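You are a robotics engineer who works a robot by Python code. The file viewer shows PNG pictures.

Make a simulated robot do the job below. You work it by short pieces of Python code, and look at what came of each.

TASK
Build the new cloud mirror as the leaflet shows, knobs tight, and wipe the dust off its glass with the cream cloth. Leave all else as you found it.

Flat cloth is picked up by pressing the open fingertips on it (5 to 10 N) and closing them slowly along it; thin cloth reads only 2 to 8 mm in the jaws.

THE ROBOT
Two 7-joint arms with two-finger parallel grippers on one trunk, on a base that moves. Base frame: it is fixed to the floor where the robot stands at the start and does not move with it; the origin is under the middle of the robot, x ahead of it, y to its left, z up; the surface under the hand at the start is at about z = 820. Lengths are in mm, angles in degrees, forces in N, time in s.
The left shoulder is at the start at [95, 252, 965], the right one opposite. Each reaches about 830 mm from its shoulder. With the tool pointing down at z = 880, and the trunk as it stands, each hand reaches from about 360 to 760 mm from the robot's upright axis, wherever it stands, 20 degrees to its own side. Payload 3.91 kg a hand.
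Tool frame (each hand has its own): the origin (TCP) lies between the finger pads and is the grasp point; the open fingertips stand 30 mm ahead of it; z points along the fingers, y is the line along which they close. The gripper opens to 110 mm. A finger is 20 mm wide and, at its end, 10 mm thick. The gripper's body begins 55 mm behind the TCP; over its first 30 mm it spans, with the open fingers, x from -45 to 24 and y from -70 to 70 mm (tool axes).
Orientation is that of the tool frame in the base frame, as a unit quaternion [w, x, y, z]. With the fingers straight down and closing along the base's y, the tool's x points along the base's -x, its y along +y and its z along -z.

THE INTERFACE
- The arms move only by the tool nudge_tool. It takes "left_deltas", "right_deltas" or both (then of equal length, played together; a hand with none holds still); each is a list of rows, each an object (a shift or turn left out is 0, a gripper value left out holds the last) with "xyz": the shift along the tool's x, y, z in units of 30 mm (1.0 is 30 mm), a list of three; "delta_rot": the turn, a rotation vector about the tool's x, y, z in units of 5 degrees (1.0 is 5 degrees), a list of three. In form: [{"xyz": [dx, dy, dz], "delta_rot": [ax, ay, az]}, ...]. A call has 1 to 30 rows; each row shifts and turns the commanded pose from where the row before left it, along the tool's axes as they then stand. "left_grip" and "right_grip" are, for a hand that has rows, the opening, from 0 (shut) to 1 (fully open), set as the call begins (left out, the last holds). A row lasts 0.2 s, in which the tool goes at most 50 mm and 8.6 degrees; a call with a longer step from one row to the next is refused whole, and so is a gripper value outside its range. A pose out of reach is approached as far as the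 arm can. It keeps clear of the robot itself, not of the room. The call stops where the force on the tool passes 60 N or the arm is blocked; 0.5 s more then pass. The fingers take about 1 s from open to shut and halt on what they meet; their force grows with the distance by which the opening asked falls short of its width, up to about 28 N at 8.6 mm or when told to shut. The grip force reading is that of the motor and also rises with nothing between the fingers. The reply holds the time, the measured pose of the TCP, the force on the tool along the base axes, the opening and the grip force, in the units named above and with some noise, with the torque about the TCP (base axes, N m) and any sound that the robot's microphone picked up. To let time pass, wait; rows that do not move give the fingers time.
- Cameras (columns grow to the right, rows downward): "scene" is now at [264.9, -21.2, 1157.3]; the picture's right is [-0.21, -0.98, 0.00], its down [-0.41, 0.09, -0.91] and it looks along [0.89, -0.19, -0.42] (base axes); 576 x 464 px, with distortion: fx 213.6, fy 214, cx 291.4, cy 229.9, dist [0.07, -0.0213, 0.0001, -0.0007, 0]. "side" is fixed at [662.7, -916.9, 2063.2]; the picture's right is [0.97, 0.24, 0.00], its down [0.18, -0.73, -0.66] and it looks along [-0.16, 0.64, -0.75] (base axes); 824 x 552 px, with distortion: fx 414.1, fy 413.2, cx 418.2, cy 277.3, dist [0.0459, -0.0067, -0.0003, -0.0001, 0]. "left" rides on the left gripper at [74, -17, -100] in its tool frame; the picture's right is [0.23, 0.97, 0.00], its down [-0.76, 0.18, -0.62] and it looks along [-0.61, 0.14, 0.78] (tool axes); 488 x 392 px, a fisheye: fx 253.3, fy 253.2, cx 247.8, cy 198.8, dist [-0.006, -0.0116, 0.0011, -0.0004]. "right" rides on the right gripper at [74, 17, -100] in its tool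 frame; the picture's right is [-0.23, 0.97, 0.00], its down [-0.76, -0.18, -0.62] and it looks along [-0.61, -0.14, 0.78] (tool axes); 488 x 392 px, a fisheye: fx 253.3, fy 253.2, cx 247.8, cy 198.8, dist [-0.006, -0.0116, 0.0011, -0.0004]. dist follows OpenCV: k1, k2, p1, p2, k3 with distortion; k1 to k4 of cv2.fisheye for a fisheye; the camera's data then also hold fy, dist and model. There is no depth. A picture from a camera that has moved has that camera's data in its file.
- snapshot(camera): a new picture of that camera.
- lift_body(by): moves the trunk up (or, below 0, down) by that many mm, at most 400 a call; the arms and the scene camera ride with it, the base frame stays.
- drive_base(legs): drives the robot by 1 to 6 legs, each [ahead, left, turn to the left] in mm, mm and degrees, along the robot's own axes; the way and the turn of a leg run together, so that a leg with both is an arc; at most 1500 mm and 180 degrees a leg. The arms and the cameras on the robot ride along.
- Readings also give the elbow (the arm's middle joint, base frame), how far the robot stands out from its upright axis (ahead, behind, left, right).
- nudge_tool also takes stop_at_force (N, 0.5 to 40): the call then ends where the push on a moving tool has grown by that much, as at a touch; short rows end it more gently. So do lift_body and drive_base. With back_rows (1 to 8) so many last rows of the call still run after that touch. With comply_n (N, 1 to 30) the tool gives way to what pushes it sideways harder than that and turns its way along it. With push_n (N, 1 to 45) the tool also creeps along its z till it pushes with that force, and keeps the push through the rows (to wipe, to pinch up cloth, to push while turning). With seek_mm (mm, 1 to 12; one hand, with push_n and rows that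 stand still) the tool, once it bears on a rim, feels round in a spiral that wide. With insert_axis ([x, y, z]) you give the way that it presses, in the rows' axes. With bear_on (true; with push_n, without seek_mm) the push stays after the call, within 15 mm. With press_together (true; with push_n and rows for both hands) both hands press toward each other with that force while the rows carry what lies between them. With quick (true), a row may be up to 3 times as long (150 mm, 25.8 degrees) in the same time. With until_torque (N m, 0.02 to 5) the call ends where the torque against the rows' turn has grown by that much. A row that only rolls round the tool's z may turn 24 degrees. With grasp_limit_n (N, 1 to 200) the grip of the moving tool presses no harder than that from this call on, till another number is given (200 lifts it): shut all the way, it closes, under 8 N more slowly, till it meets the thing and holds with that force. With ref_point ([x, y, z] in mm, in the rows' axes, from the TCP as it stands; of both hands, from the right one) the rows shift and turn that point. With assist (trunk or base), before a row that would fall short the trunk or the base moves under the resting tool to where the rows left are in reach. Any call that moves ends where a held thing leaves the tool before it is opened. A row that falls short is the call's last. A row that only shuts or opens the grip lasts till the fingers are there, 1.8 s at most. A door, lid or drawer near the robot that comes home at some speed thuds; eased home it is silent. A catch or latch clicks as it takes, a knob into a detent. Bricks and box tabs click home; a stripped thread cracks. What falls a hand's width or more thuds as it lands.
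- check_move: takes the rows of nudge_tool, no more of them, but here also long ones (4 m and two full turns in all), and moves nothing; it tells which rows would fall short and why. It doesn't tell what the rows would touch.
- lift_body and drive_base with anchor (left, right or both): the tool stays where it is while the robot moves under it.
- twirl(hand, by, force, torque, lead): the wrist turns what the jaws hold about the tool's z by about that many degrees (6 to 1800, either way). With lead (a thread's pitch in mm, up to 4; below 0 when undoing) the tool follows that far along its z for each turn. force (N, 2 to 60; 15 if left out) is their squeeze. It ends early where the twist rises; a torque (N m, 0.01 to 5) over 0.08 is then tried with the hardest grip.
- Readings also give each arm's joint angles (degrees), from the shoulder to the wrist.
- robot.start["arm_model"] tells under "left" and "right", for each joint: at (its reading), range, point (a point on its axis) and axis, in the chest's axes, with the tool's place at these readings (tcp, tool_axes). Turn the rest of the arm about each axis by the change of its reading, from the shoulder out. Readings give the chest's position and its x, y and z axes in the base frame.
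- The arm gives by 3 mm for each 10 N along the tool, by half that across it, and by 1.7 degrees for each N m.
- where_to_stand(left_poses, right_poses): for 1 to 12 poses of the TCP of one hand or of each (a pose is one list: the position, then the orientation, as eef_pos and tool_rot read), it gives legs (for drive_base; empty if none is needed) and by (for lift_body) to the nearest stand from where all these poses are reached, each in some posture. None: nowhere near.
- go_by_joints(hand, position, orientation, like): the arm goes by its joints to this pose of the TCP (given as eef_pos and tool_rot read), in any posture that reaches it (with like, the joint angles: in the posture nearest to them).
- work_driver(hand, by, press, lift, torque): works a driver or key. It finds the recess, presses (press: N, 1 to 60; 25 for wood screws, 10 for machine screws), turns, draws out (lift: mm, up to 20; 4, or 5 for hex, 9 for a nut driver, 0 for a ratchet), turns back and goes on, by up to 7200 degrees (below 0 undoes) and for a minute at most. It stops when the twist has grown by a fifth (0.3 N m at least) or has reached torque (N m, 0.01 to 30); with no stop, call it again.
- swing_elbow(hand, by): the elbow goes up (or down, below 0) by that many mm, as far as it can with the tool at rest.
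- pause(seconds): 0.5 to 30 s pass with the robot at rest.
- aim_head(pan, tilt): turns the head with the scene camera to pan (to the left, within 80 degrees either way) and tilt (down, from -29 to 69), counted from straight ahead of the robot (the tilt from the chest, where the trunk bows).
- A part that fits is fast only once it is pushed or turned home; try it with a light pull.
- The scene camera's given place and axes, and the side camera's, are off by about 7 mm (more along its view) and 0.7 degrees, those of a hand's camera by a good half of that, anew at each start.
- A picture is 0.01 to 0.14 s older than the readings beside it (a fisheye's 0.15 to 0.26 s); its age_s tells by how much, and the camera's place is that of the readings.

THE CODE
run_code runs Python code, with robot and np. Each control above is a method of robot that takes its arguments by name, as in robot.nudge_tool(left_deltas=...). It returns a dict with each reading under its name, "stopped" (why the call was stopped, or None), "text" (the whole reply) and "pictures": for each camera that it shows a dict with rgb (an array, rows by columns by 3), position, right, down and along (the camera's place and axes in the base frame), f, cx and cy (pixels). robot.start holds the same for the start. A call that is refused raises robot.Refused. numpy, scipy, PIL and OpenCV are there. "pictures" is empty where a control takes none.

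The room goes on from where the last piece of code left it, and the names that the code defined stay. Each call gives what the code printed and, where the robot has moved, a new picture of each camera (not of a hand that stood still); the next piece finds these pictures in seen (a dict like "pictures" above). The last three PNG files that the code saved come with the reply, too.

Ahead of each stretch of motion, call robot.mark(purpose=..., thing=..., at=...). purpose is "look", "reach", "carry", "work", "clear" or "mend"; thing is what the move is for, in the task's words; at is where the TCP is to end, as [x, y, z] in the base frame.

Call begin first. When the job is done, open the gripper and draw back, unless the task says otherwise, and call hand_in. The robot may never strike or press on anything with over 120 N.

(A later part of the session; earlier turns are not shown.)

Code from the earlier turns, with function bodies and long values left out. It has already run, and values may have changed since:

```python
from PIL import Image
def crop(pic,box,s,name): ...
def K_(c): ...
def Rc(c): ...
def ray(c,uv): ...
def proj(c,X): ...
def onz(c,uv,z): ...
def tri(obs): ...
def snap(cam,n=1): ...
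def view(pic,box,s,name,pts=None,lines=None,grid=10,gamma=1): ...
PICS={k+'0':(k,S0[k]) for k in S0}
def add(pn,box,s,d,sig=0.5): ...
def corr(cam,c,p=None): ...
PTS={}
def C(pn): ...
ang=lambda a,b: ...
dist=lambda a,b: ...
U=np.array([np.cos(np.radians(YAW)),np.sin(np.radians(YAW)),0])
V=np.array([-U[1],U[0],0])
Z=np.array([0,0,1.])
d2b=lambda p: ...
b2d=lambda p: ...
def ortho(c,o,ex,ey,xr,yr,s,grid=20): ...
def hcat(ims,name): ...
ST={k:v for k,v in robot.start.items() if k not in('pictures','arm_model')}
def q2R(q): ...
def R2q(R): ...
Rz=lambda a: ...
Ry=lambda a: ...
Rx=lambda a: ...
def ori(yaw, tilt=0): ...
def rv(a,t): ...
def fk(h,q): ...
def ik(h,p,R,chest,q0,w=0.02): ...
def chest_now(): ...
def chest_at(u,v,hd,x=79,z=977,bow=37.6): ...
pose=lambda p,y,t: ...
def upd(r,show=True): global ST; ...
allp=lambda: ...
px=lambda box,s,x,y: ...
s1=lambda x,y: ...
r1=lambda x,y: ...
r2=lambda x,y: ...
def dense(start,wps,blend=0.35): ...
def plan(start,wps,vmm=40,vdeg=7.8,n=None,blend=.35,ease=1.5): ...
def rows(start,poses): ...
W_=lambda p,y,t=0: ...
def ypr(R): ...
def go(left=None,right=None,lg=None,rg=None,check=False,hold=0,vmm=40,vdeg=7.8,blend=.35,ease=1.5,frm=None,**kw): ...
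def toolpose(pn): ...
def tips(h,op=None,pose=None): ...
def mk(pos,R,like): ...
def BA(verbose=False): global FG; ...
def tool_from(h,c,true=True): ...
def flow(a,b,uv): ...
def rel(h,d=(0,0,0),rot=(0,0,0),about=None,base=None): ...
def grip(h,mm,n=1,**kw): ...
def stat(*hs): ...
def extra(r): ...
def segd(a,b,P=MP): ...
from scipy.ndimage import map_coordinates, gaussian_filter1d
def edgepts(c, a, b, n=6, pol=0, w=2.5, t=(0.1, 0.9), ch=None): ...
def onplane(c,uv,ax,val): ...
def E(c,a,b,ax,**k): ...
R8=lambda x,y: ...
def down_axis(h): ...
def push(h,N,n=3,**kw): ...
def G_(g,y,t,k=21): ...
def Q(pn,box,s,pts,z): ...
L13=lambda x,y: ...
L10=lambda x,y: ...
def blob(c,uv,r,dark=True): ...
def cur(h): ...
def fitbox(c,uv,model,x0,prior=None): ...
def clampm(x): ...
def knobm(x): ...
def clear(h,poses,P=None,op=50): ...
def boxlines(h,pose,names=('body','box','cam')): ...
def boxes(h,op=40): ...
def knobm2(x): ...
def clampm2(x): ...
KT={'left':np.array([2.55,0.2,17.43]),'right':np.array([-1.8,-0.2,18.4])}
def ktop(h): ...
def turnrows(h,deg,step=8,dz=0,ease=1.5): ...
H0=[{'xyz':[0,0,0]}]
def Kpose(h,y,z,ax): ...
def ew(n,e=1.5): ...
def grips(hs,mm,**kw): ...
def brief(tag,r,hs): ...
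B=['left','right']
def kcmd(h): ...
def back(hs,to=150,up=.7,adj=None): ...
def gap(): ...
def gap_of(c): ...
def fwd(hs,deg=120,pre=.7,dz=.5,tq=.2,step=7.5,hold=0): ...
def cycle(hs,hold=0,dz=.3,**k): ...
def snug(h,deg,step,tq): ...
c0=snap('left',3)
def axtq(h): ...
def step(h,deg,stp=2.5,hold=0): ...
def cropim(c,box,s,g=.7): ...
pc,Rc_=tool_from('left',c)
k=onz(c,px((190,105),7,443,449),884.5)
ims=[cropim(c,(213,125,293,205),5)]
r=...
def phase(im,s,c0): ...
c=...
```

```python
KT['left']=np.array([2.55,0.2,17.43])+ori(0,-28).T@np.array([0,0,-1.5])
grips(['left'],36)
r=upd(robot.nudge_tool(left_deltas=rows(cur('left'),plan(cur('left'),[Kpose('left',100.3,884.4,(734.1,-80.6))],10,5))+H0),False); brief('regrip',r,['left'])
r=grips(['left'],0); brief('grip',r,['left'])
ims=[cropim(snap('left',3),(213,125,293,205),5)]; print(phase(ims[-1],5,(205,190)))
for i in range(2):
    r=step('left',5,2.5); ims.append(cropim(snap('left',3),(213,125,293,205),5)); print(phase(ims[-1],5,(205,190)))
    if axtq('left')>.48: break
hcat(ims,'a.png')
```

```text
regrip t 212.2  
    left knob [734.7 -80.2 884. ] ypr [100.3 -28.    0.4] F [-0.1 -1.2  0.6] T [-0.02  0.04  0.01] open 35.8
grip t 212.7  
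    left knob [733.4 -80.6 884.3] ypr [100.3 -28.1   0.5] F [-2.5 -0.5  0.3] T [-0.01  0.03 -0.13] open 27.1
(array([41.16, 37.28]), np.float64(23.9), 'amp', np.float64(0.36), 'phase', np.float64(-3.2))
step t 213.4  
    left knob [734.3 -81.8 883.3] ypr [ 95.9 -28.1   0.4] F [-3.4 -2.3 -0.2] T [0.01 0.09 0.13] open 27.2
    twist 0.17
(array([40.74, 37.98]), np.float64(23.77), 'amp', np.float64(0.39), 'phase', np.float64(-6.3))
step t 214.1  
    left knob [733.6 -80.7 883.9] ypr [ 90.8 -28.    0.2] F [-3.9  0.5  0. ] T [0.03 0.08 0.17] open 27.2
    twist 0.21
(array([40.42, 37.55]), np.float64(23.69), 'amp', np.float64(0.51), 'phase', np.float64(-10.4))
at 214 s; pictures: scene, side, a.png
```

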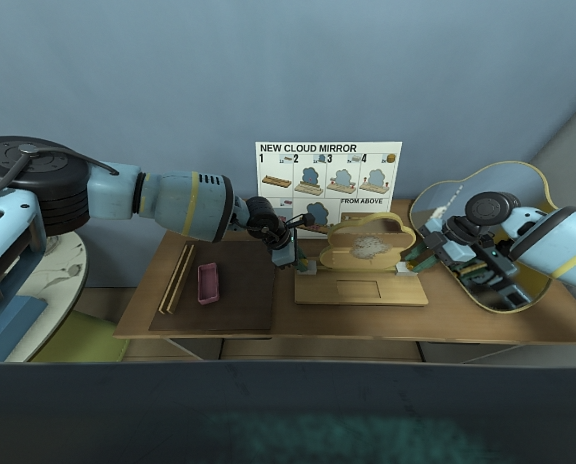

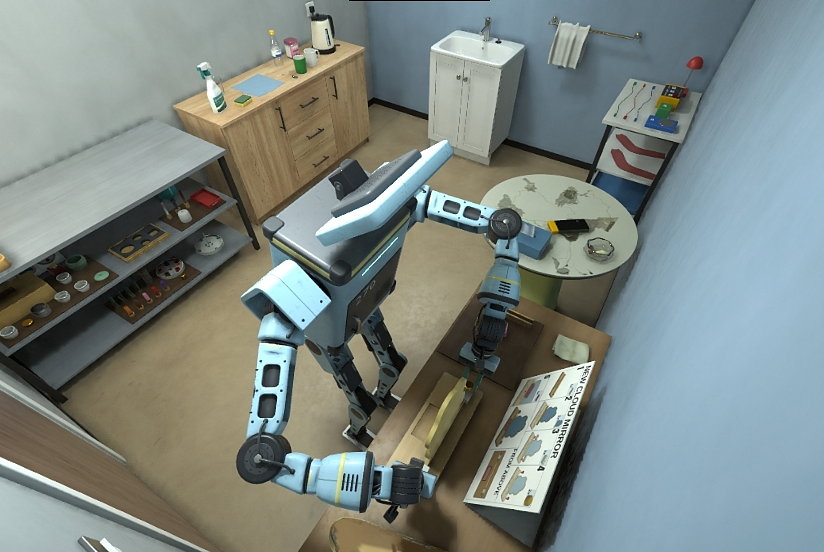

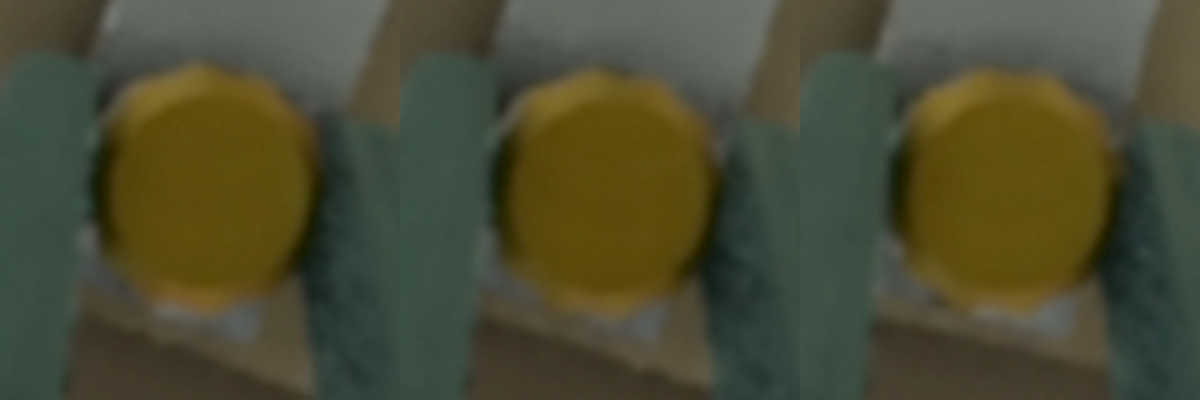

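```python
r=upd(robot.nudge_tool(left_deltas=turnrows('left',-14,2,ease=0),ref_point=KT['left'].tolist(),until_torque=.25),False); brief('snug',r,B); print(axtq('left'),axtq('right'))
print(phase(cropim(snap('left',3),(213,125,293,205),5),5,(205,190)))
```

```text
snug t 215.7  
    left knob [733.6 -80.  884.2] ypr [ 76.8 -28.    0.3] F [-3.4 -0.9  0.5] T [0.   0.06 0.23] open 26.8
    right knob [ 733.2 -381.5  887.4] ypr [101.7  21.8  -0.5] F [5.3 2.3 0.7] T [0.03 0.26 0.18] open 26.4
0.262029942557513 0.2273593626885671
(array([40.95, 37.49]), np.float64(24.05), 'amp', np.float64(0.39), 'phase', np.float64(4.7))
at 216 s; pictures: scene, left, side
```

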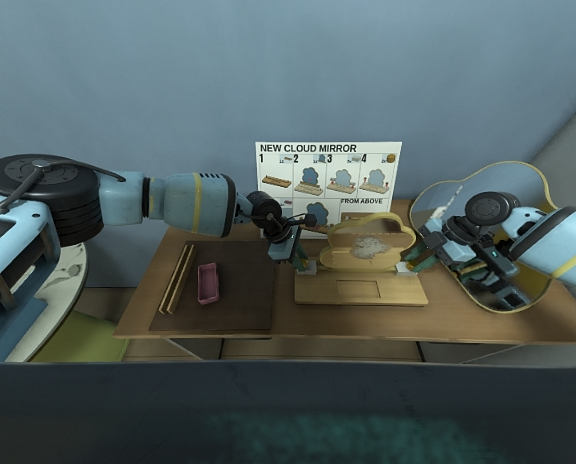

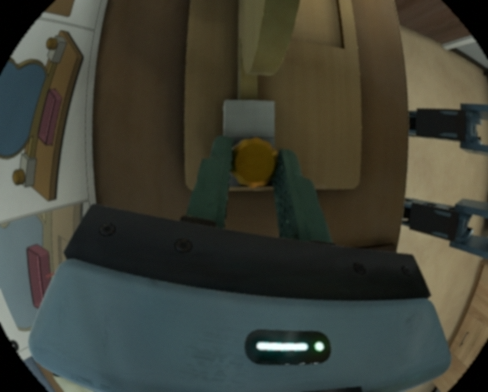

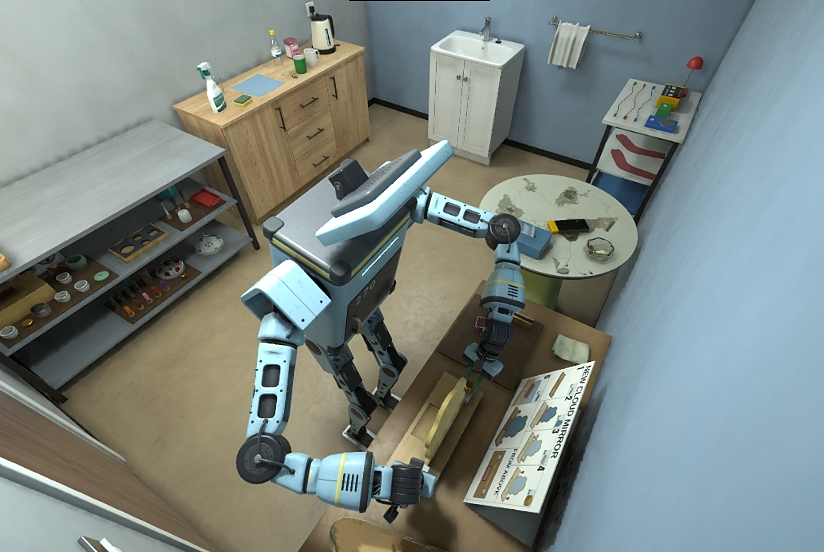

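```python
r=step('left',16,8)
print(phase(cropim(snap('left',3),(213,125,293,205),5),5,(205,190)))
```

```text
step t 216.4  
    left knob [734.3 -79.  883.7] ypr [ 61.2 -27.9   0.6] F [-2.6 -0.7 -0.6] T [0.06 0.01 0.24] open 27.6
    twist 0.26
(array([40.39, 35.95]), np.float64(23.58), 'amp', np.float64(0.29), 'phase', np.float64(-7.9))
at 216 s; pictures: scene, left, side
```

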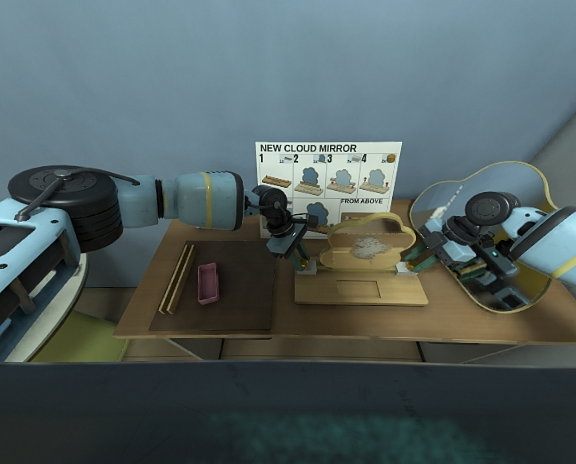

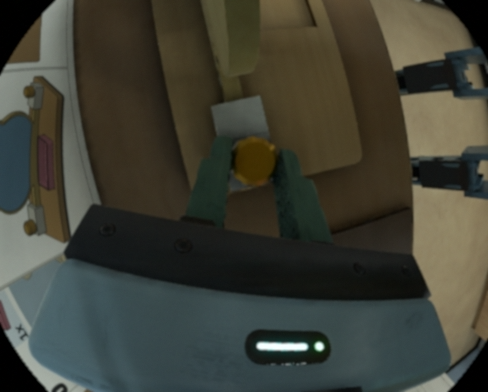

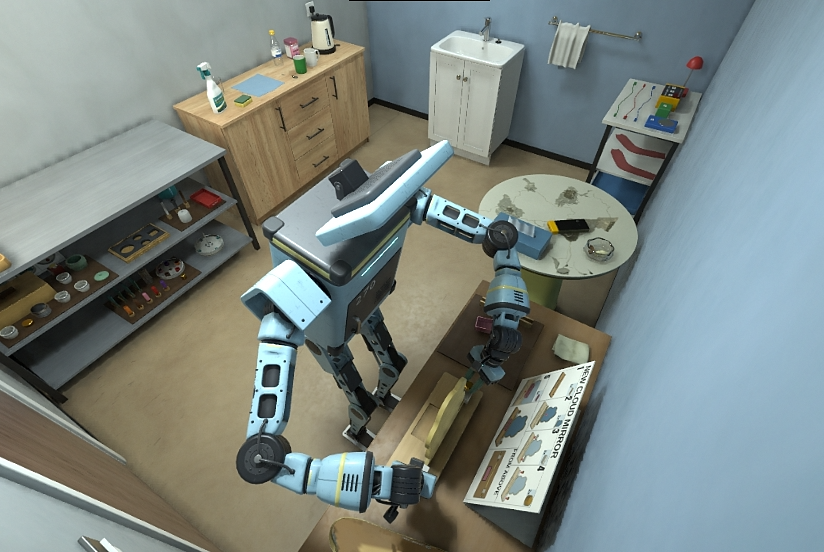

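```python
robot.mark(purpose='work',thing='right knob, tightened',at=cur('right')[0].round().tolist())
ims=[cropim(snap('right',3),(205,105,285,195),6)]
for i in range(2):
    r=step('right',5); ims.append(cropim(snap('right',3),(205,105,285,195),6))
    if axtq('right')>.58: break
hcat(ims,'a.png')
```

```text
step t 217.2  
    right knob [ 733.3 -381.   887.4] ypr [97.5 21.9 -0.3] F [2.3 1.6 0.3] T [-0.02 -0.01  0.42] open 26.8
    twist 0.44
step t 217.9  
    right knob [ 733.7 -381.8  888.1] ypr [92.6 22.1 -0.6] F [2.8 2.4 0.1] T [ 0.05 -0.12  0.34] open 26.9
    twist 0.36
at 218 s; pictures: scene, right, side, a.png
```

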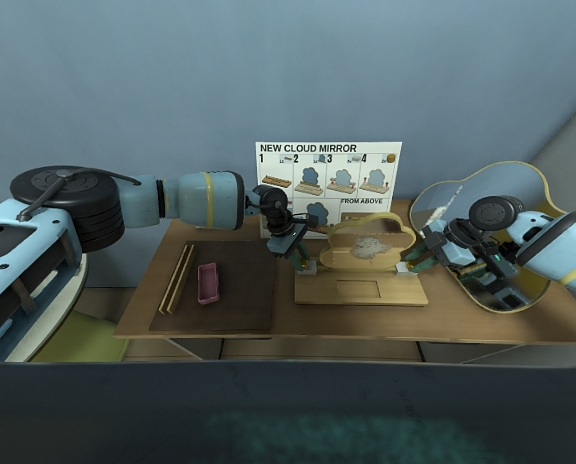

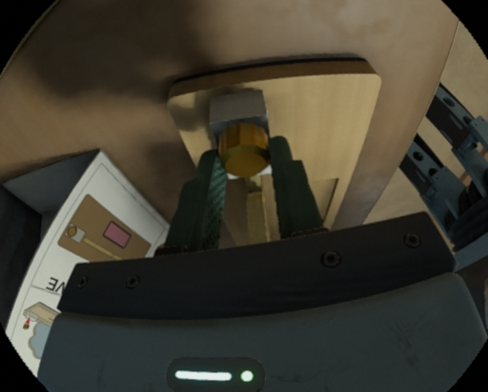

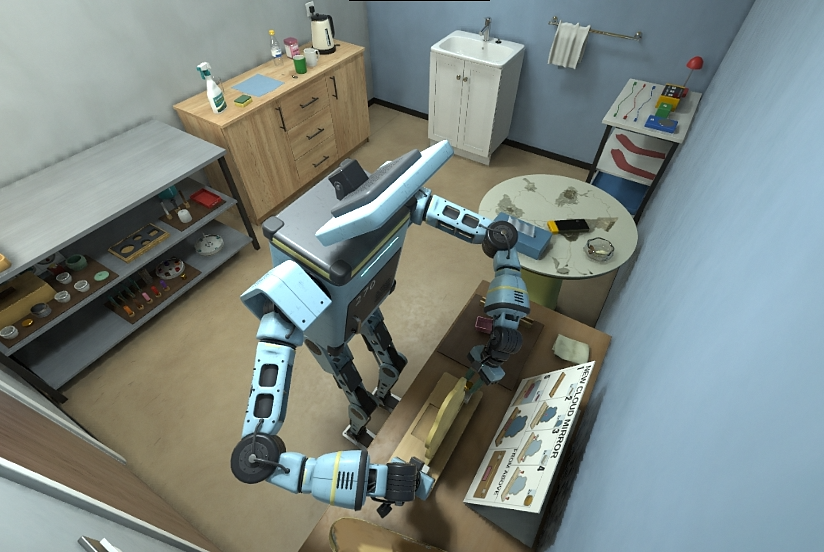

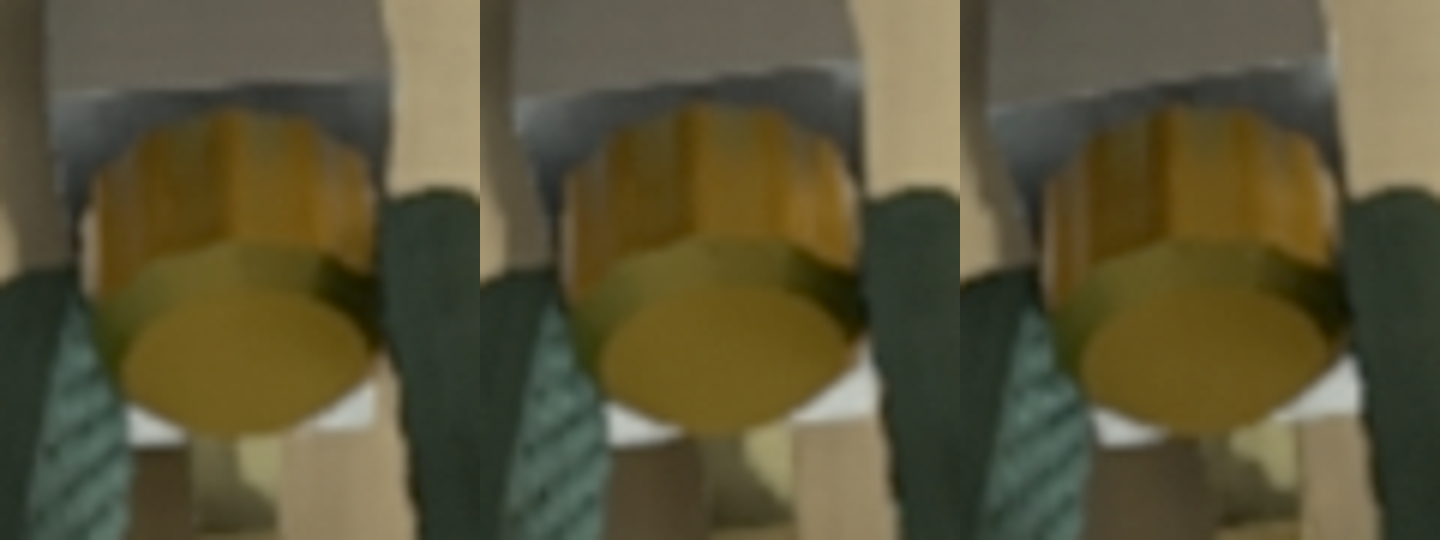

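```python
gT=np.array([743.3,199.6,843])
for t in (-28,-22):
    LW=[G_((734,-60,925),65,-28),G_((740,120,915),100,t),G_(gT+[0,0,40],106.4,t),G_(gT,106.4,t),G_(gT+[0,0,70],106.4,t),G_((660,-30,912),170,t),G_((672,-177.6,905),180,t),G_((677.3,-180,850),180,t)]
    go(LW,check=True,vmm=50,vdeg=12,blend=.05)
    print(clear('left',[LW[-1],LW[-2]],op=10))
    q,e,pts=ik('left',*LW[-1],chest_now(),np.array([80,0,-100,100,-140,70,100.])); print(q.round(),e,b2d(pts[3]).round())
hcat([ortho(C(p),852.5*Z,V,U,(240,130),(770,615),5,10) for p in ['left4','left15','right15']],'a.png')
hcat([ortho(C(p),841.7*Z,V,U,(-160,-300),(720,635),5,10) for p in ['right0','right23']],'b.png')
```

```text
19 rows: every row is in reach
{'body': 65, 'box': 108, 'wrist': 68, 'cam': 18, 'fingers': 39}
[  83.   -9. -109.   88. -136.   82.  109.] 0.021481329373725596 [ 616.  113. 1127.]
19 rows: every row is in reach
{'body': 57, 'box': 101, 'wrist': 53, 'cam': 3, 'fingers': 39}
[  84.   -9. -106.   86. -130.   80.  104.] 0.01907003957277811 [ 618.  116. 1130.]
at 218 s; pictures: scene, side, a.png, b.png
```

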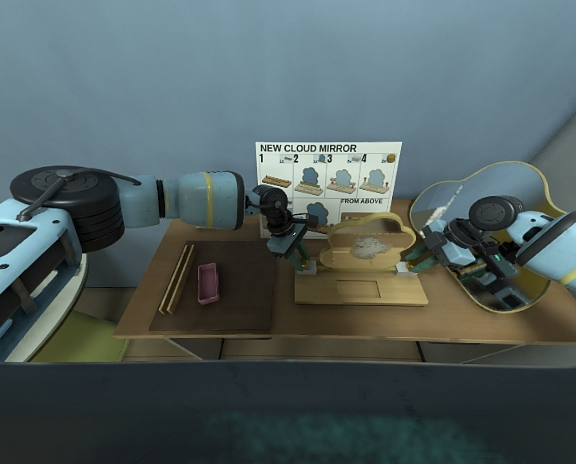

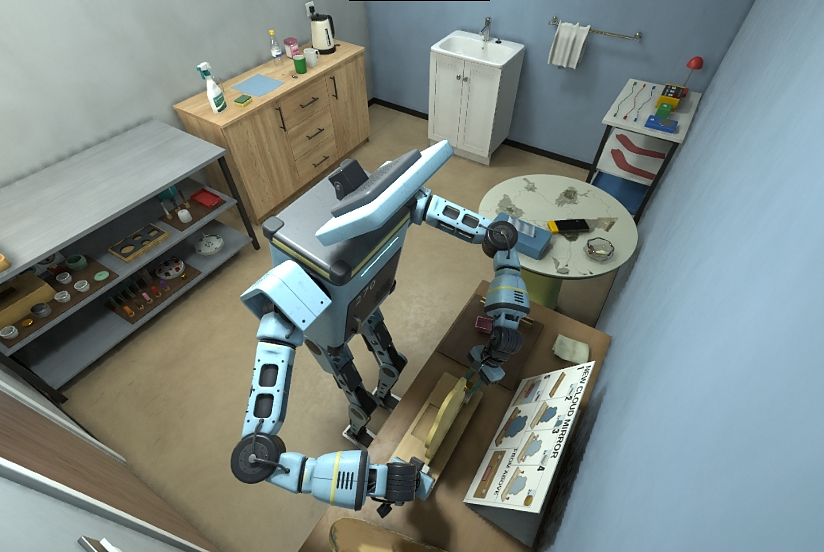

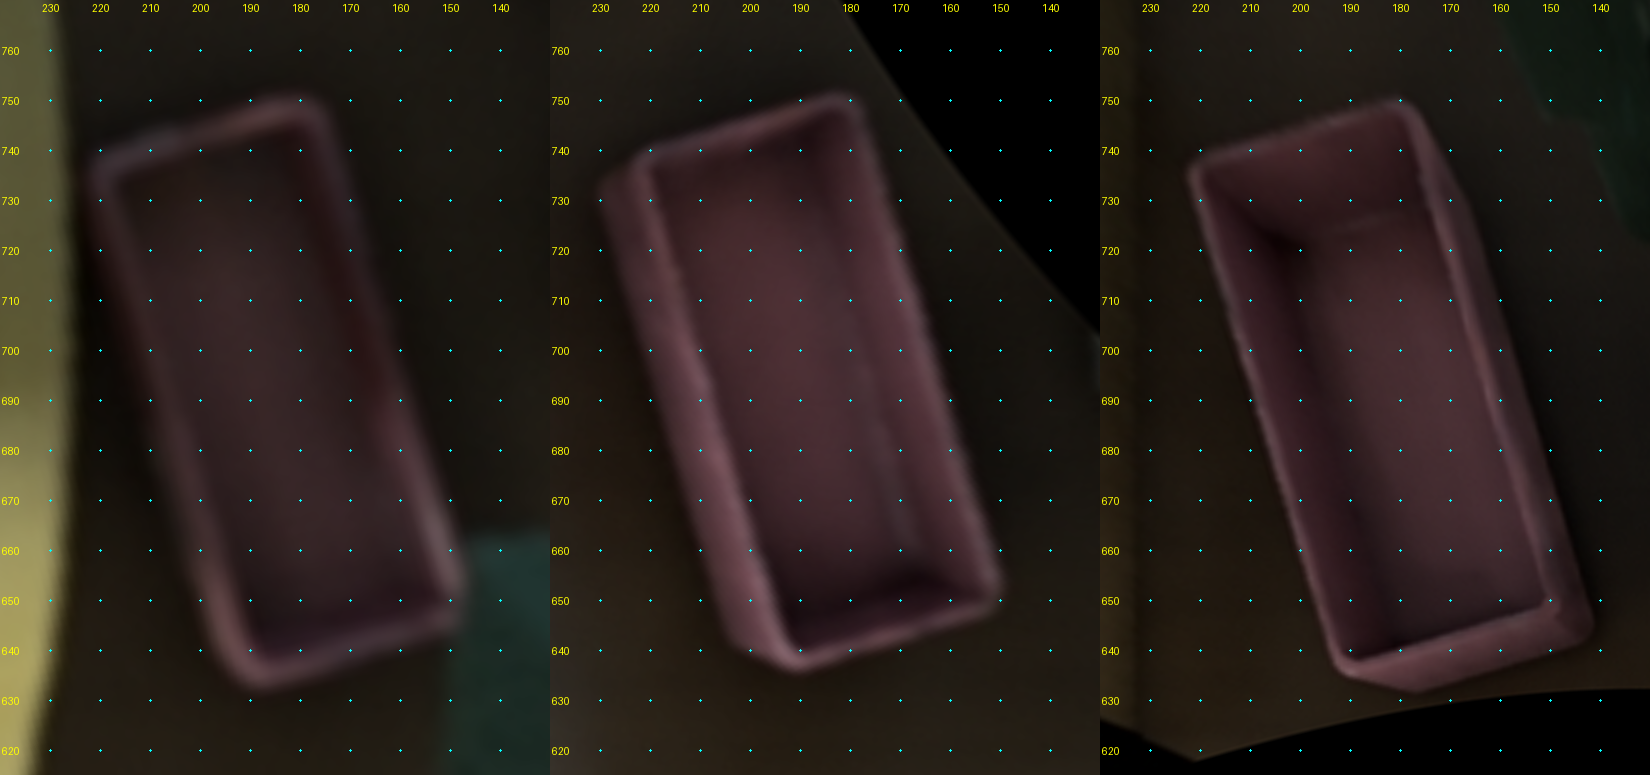

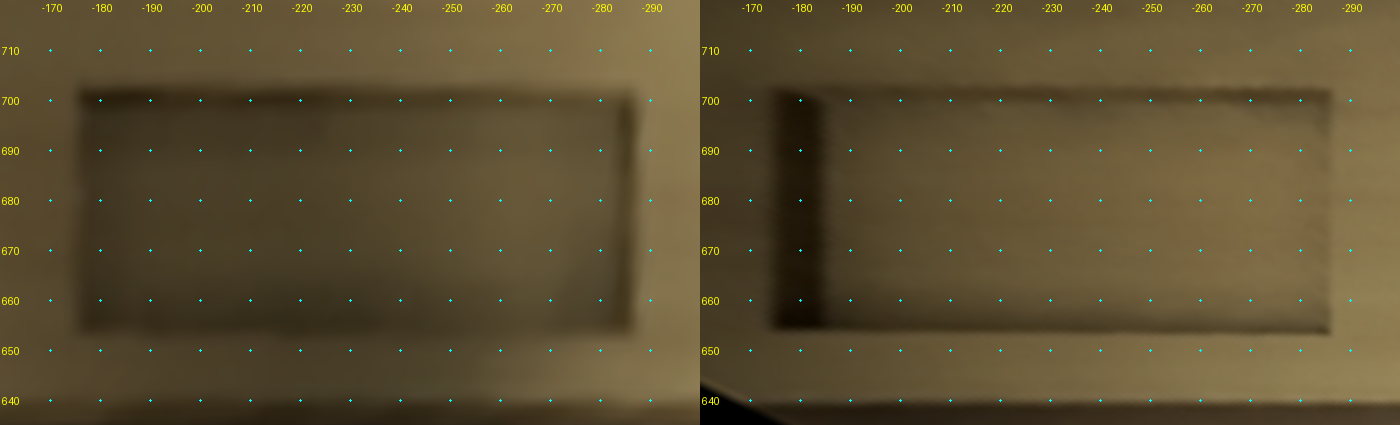

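```python
gT=np.array([743.5,199.5,847.3])
LW=[G_((736,-52,925),68,-29),G_((742,130,920),100,-30),G_(gT+[0,0,34],106.4,-30)]
RW=[G_((734,-395,915),92,22,24),W_((734,-410,1010),90,45)]
print(clear('left',plan(cur('left'),LW,10,2)),clear('right',plan(cur('right'),RW,10,2)))
r=go(LW,RW,check=True,vmm=32)
if 'every row' in r['text']:
    robot.mark(purpose='clear',thing='both knobs',at=LW[0][0].round().tolist())
    r=grips(B,40); brief('open',r,B)
    robot.mark(purpose='reach',thing='pink tray (leaflet step 5)',at=G_(gT,106.4,-30)[0].round().tolist())
    go(LW,RW,vmm=32,hold=2)
    for k in ['scene','right','left','side']: PICS[k+'26']=(k,snap(k,4))
    hcat([ortho(C('left26'),851.5*Z,V,U,(240,130),(780,615),6,10)],'a.png')
    view(C('right26'),(170,0,330,110),7,'b.png',gamma=.7)
    view(C('scene26'),(280,205,440,315),8,'c.png',pts=allp(),gamma=.8)
```

```text
{'body': 63, 'box': 102, 'wrist': 71, 'cam': 23, 'fingers': 35} {'body': 52, 'box': 32, 'wrist': 62, 'cam': 146, 'fingers': 39}
11 rows: every row is in reach
open t 218.6  
    left knob [734.9 -79.  884.3] ypr [ 60.  -28.   -0.1] F [-0.7 -0.5  0.1] T [0.02 0.01 0.  ] open 40.1
    right knob [ 731.9 -382.4  888.5] ypr [91.7 22.1 -0.3] F [-0.6 -0.9  0.1] T [ 0.02 -0.    0.  ] open 39.9
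11 rows t 221.3 stopped: None {'left_mean force': [0.05, -0.06, -0.23], 'right_mean force': [-0.0, -0.13, 0.33], "left joints allow a turn about the tool's z of": [130.0, -230.0], "right joints allow a turn about the tool's z of": [250.0, -100.0]}
left uvz [740.  210.  900.5] (read [740.1 210.1 900.4] ) ypr [106.55 -29.59   0.2 ] F [ 0.3 -0.4  0.3] T [ 0.04 -0.01 -0.01] open 40.1 0.1 q [ 100.   59. -119.  102.  -74.   36.  -45.] elbow [ 505.  465. 1221.]
right uvz [ 734.7 -409.4 1009.6] (read [ 734.9 -409.  1009.2] ) ypr [89.99 44.78  0.02] F [-0.1  0.2 -0.5] T [0.01 0.03 0.01] open 39.9 0.0 q [ 56.  67. -46.  91. 117. -78. -77.] elbow [ 436. -609. 1146.]
at 221 s; pictures: scene, right, left, side, a.png, b.png, c.png
```

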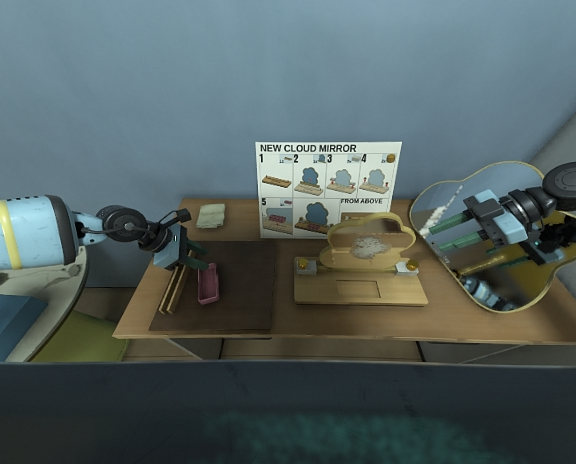

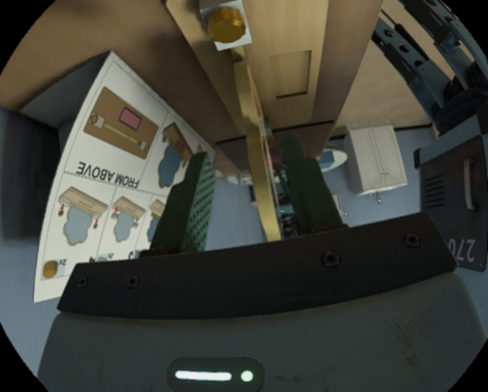

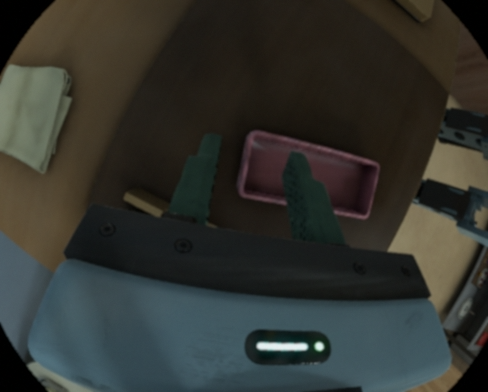

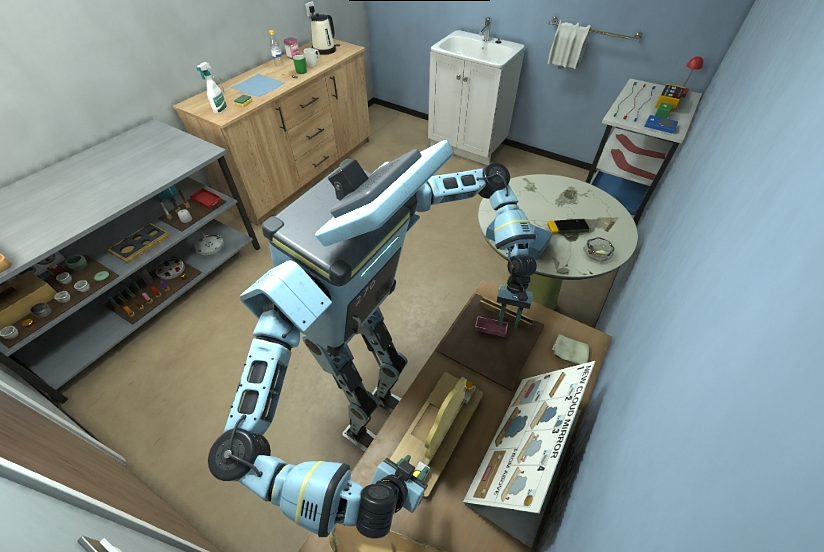

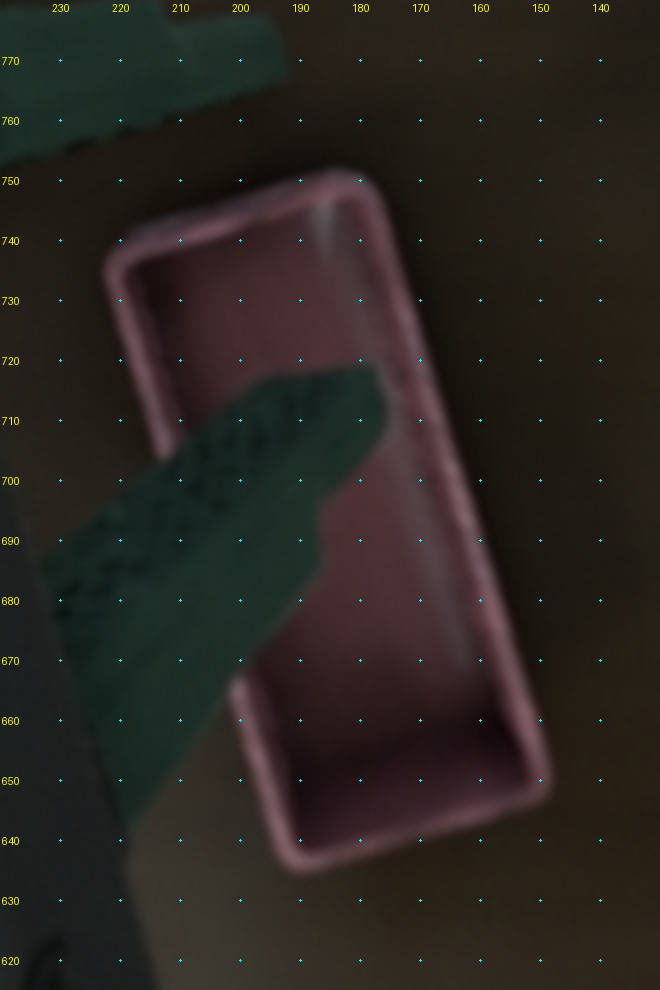

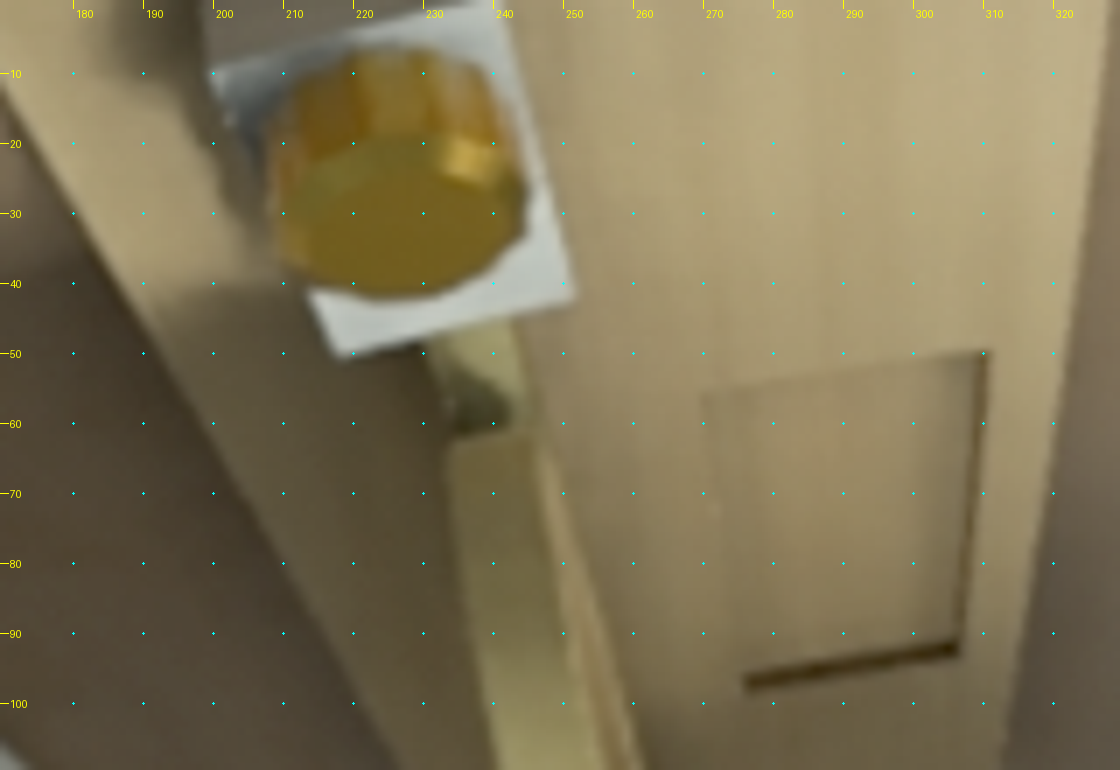

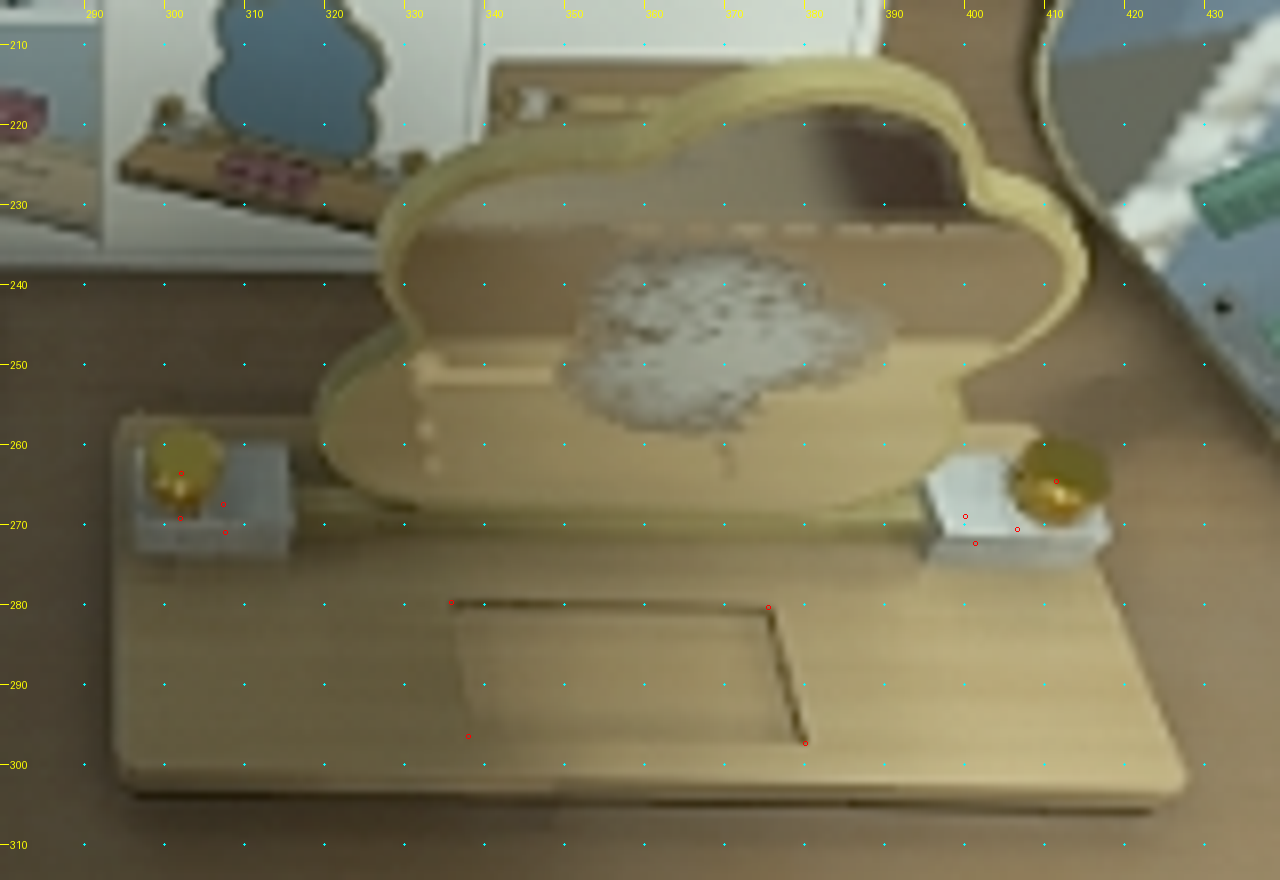

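```python
gT=np.array([743.5,199.3,847.3])
go([G_(gT+[0,0,16],106.2,-30),G_(gT,106.2,-30)],lg=18,vmm=12)
grip('left',0); GT=cur('left'); tT=ypr(GT[1])[1]
LW=[G_(gT+[0,0,42],106.2,tT),G_((690,60,888),160,tT),G_((668,-100,885),180,tT),G_((676.5,-178.2,872),180,tT)]
print(clear('left',plan(cur('left'),LW,10,2),op=5))
r=go(LW,check=True,vmm=30,vdeg=6.5,blend=.4,ease=2.5)
if 'every row' in r['text'] and ST['left_opening']<6:
    robot.mark(purpose='carry',thing='pink tray into the recess',at=G_((677.3,-178.2,856),180,tT)[0].round().tolist())
    go(LW,vmm=30,vdeg=6.5,blend=.4,ease=2.5,hold=2)
    for k in ['scene','right','left','side']: PICS[k+'27']=(k,snap(k,4))
    RL=[[PTS[n] for n in ['rFL','rFR','rNR','rNL','rFL']]]
    view(C('left27'),(190,90,440,260),6,'a.png',gamma=.7,pts=allp())
    view(C('right27'),(250,30,340,130),10,'b.png',gamma=.7,pts=allp())
```

```text
4 rows t 222.4 stopped: None {"left joints allow a turn about the tool's z of": [120.0, -240.0]}
left uvz [739.9 207.4 865.5] (read [739.9 208.2 865. ] ) ypr [106.34 -30.27  -0.2 ] F [-0.7 -0.   0.6] T [-0.02 -0.02 -0.01] open 18.0 0.1 q [  95.   57. -118.   98.  -74.   33.  -48.] elbow [ 511.  459. 1203.]
t 223.0 stopped: None {'left_mean force': [0.14, 0.18, 0.25], 'right_mean force': [0.06, -0.16, -0.1], "left joints allow a turn about the tool's z of": [120.0, -240.0]}
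left uvz [740.  207.4 865.7] (read [740.  208.3 865.2] ) ypr [106.31 -30.37  -0.15] F [-0.3  0.1  0.1] T [-0.01  0.02 -0.02] open 2.0 28.1 q [  95.   57. -118.   98.  -74.   33.  -48.] elbow [ 511.  459. 1203.]
{'body': 69, 'box': 111, 'wrist': 75, 'cam': 25, 'fingers': 38}
19 rows: every row is in reach
19 rows t 227.3 stopped: None {'left_mean force': [-0.3, 0.12, -0.4], 'right_mean force': [-0.02, -0.36, 0.09], "left joints allow a turn about the tool's z of": [140.0, -80.0]}
left uvz [ 665.6 -179.4  888.1] (read [ 665.7 -178.6  887.4] ) ypr [179.77 -30.37  -0.31] F [0.  0.3 0.4] T [ 0.03  0.04 -0.02] open 2.0 27.8 q [  76.   -7. -100.   91. -145.   91.  103.] elbow [ 604.  128. 1095.]
at 227 s; pictures: scene, left, side, a.png, b.png
```

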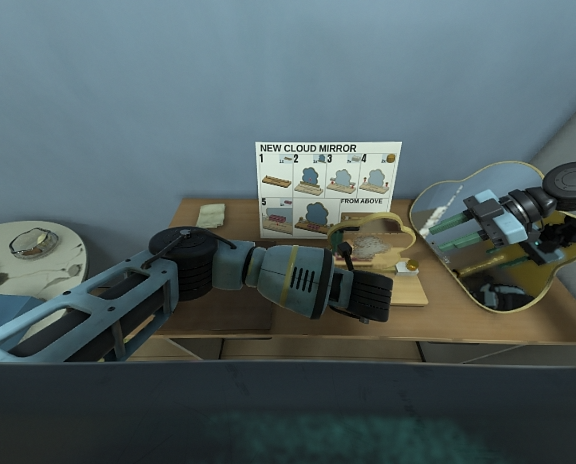

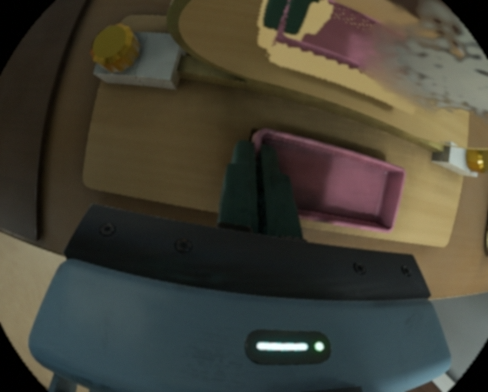

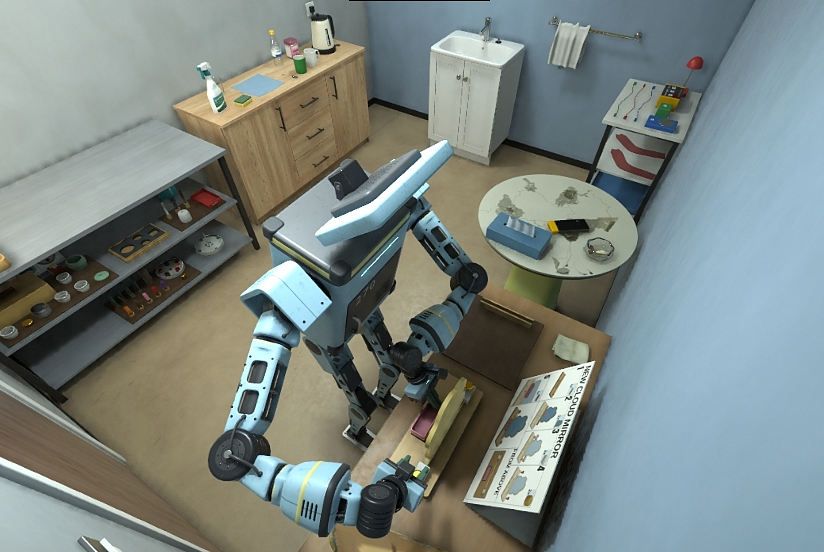

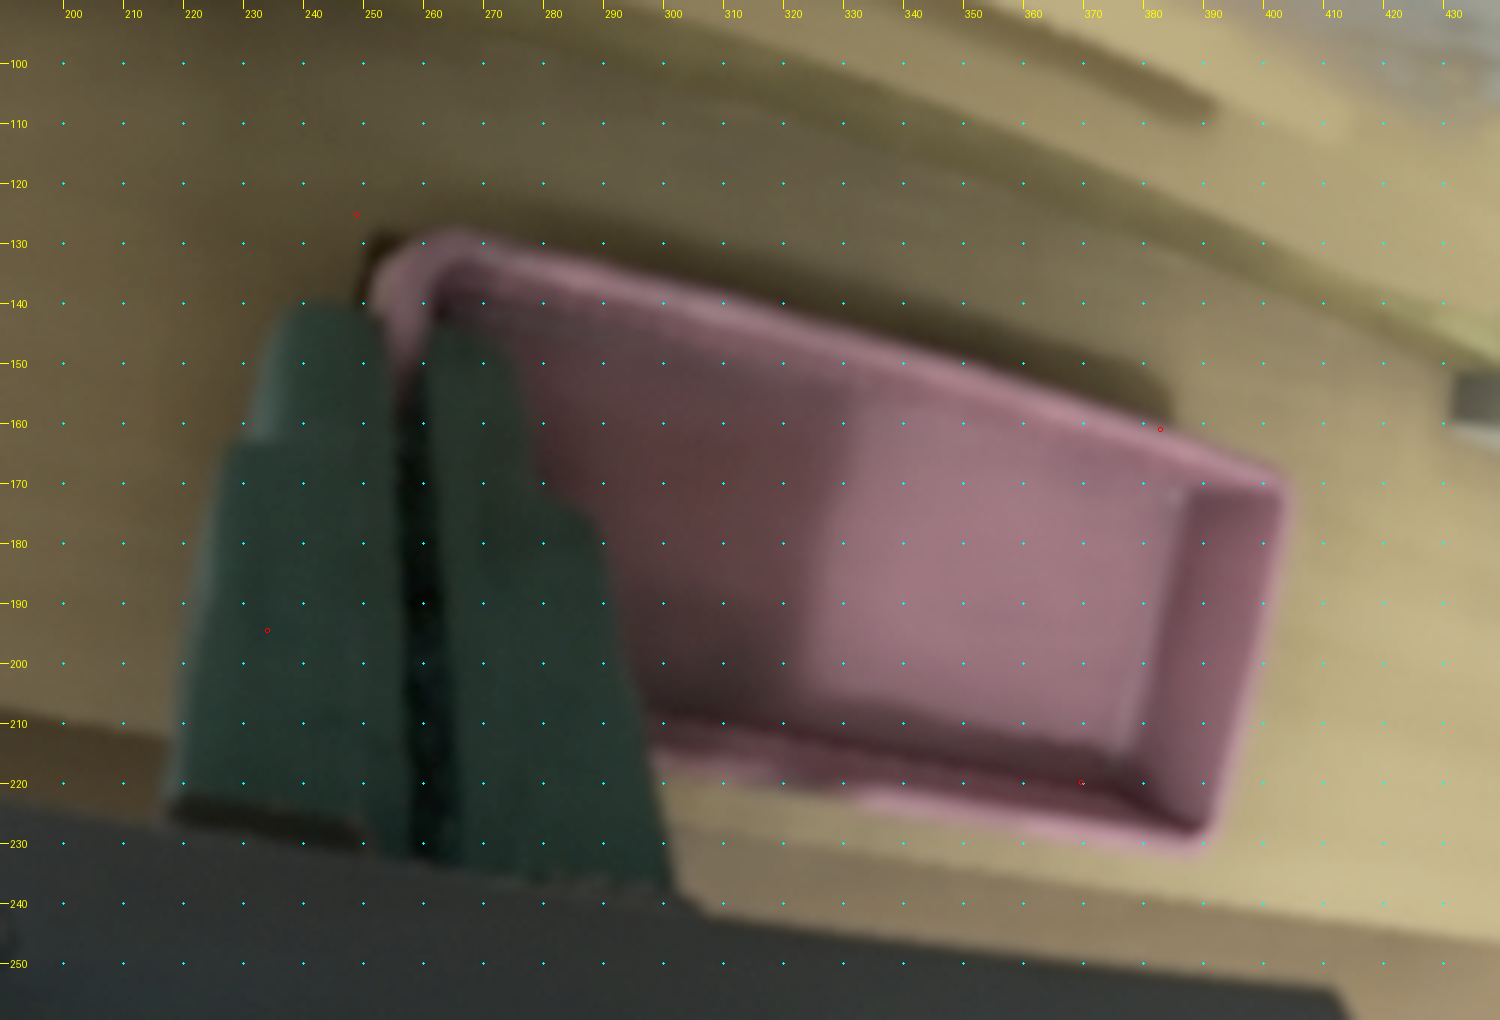

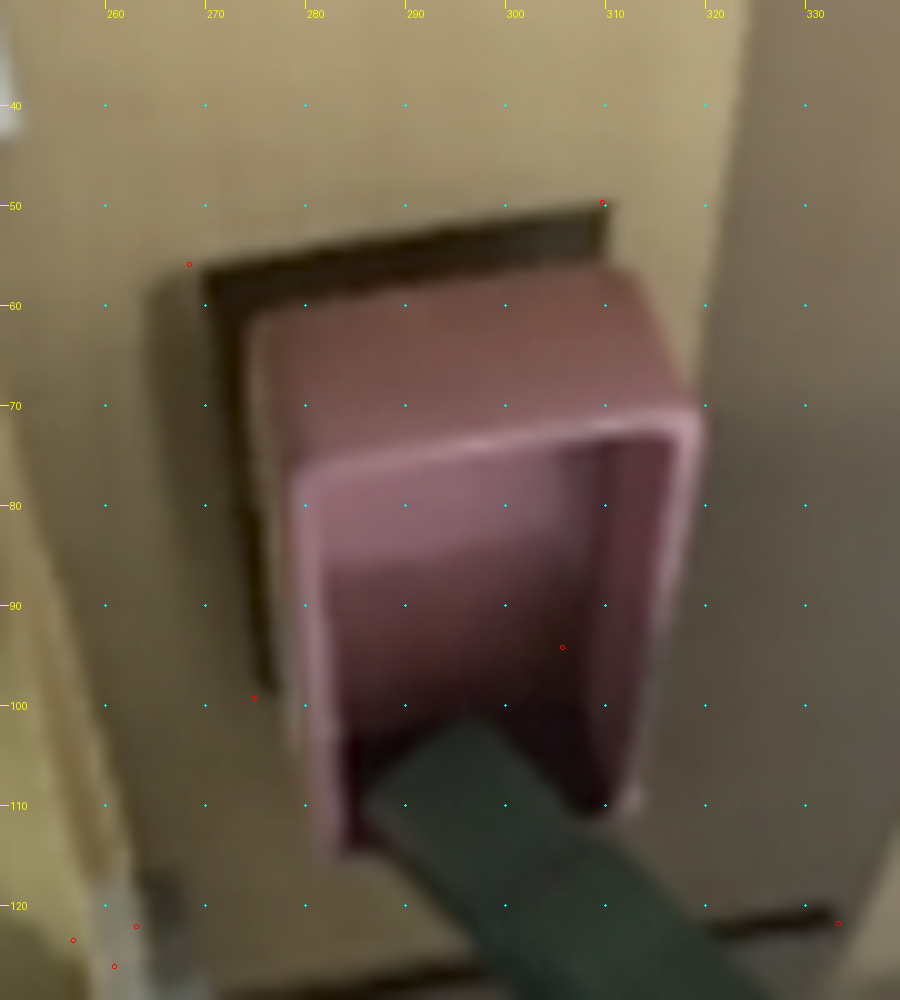

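```python
zt=851.5+22.4; zbt=zt-24
c=C('right27')
print('recess',Q('right27',(250,30),10,[(199,266),(613,201),(254,693)],841.7).round(1).tolist())
print('R recess far',E(c,(700.5,-185,841.7),(700.5,-280,841.7),2,n=3,w=2,pol=1)[:,0],E(c,(700.5,-185,841.7),(700.5,-280,841.7),2,n=3,w=2,pol=-1)[:,0],'right',E(c,(655,-286.5,841.7),(700,-286.5,841.7),2,n=2,w=2)[:,1])
pk=(1,-2,1)
print('R tray far',E(c,(699,-190,zt),(699,-280,zt),2,n=3,w=2,ch=pk)[:,0],'near',E(c,(653,-190,zt),(653,-280,zt),2,n=3,w=2,ch=pk)[:,0],'right bottom',E(c,(660,-286,zbt),(695,-286,zbt),2,n=2,w=2.5)[:,1])
c=C('left27')
print('L tray far',E(c,(699,-190,zt),(699,-280,zt),2,n=3,w=4,ch=pk)[:,0],'near',E(c,(653,-215,zt),(653,-280,zt),2,n=3,w=4,ch=pk)[:,0],'right',E(c,(660,-286,zt),(695,-286,zt),2,n=2,w=4,ch=pk)[:,1])
print('L recess corner',Q('left27',(190,90),6,[(372,228)],841.7),'base front edge',E(c,(639,-70,841.7),(639,-160,841.7),2,n=2,w=3)[:,:2].tolist(),E(c,(639,-230,841.7),(639,-380,841.7),2,n=3,w=3)[:,:2].tolist())
c=C('right26'); print('R base front',E(c,(639,-70,841.7),(639,-380,841.7),2,n=4,w=2)[:,0],'recess near',E(c,(652,-185,841.7),(652,-280,841.7),2,n=3,w=1.2)[:,0])
```

```text
recess [[700.8, -286.3, 841.7], [651.7, -286.6, 841.7], [701.6, -177.5, 841.7]]
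R recess far [697.64 697.82 698.  ] [700.79 700.97 700.63] right [-286.4 -286.3]
R tray far [698.18 697.78 697.92] near [650.61 650.27 650.39] right bottom [-285.7 -285.7]
L tray far [697.44 697.33 697.13] near [650.52 650.41 650.33] right [-286.1  -286.05]
L recess corner [ 700.57 -177.82  841.7 ] base front edge [[638.5628771010215, -96.9604117680745], [638.6098506302551, -132.98389998761678]] [[638.8393346989172, -265.02146935872713], [638.9563274797711, -305.00825524634615], [638.9522163944933, -345.0117877528436]]
R base front [637.89 638.11 638.1  638.02] recess near [651.09 651.14 651.13]
at 227 s; pictures: none, as the robot has not moved
```

```python
a=rel('left',(2.1,.5,-3.5),(0,0,.1))
go([a,rel('left',(0,0,-14),base=a)],vmm=2.2,ease=0,blend=.05,stop_at_force=4); print('over pick',cur('left')[0][2]-GT[0][2])
for k in ['right','left']: PICS[k+'28']=(k,snap(k,4))
view(C('left28'),(190,90,440,260),5,'a.png',gamma=.7)
view(C('right28'),(250,30,340,130),10,'b.png',gamma=.7)
```

```text
9 rows t 229.7 stopped: stopped in row 9 (left hand): the force on the tool changed by as much as was asked; the commanded pose now lies on the row's line, as far along as the tool got {"left joints allow a turn about the tool's z of": [140.0, -80.0], 'stopped in row 9 (left hand)': "the force on the tool changed by as much as was asked; the commanded pose now lies on the row's line, as far along as the tool got"}
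left uvz [ 667.4 -177.8  874.5] (read [ 667.7 -178.2  874.3] ) ypr [-179.93  -30.5     0.06] F [ 1.5 -2.2  1.3] T [-0.09  0.    0.05] open 2.0 27.8 q [  75.   -7. -101.   90. -147.   89.  103.] elbow [ 600.  124. 1088.]
over pick 8.820013391439488
at 230 s; pictures: scene, left, side, a.png, b.png
```

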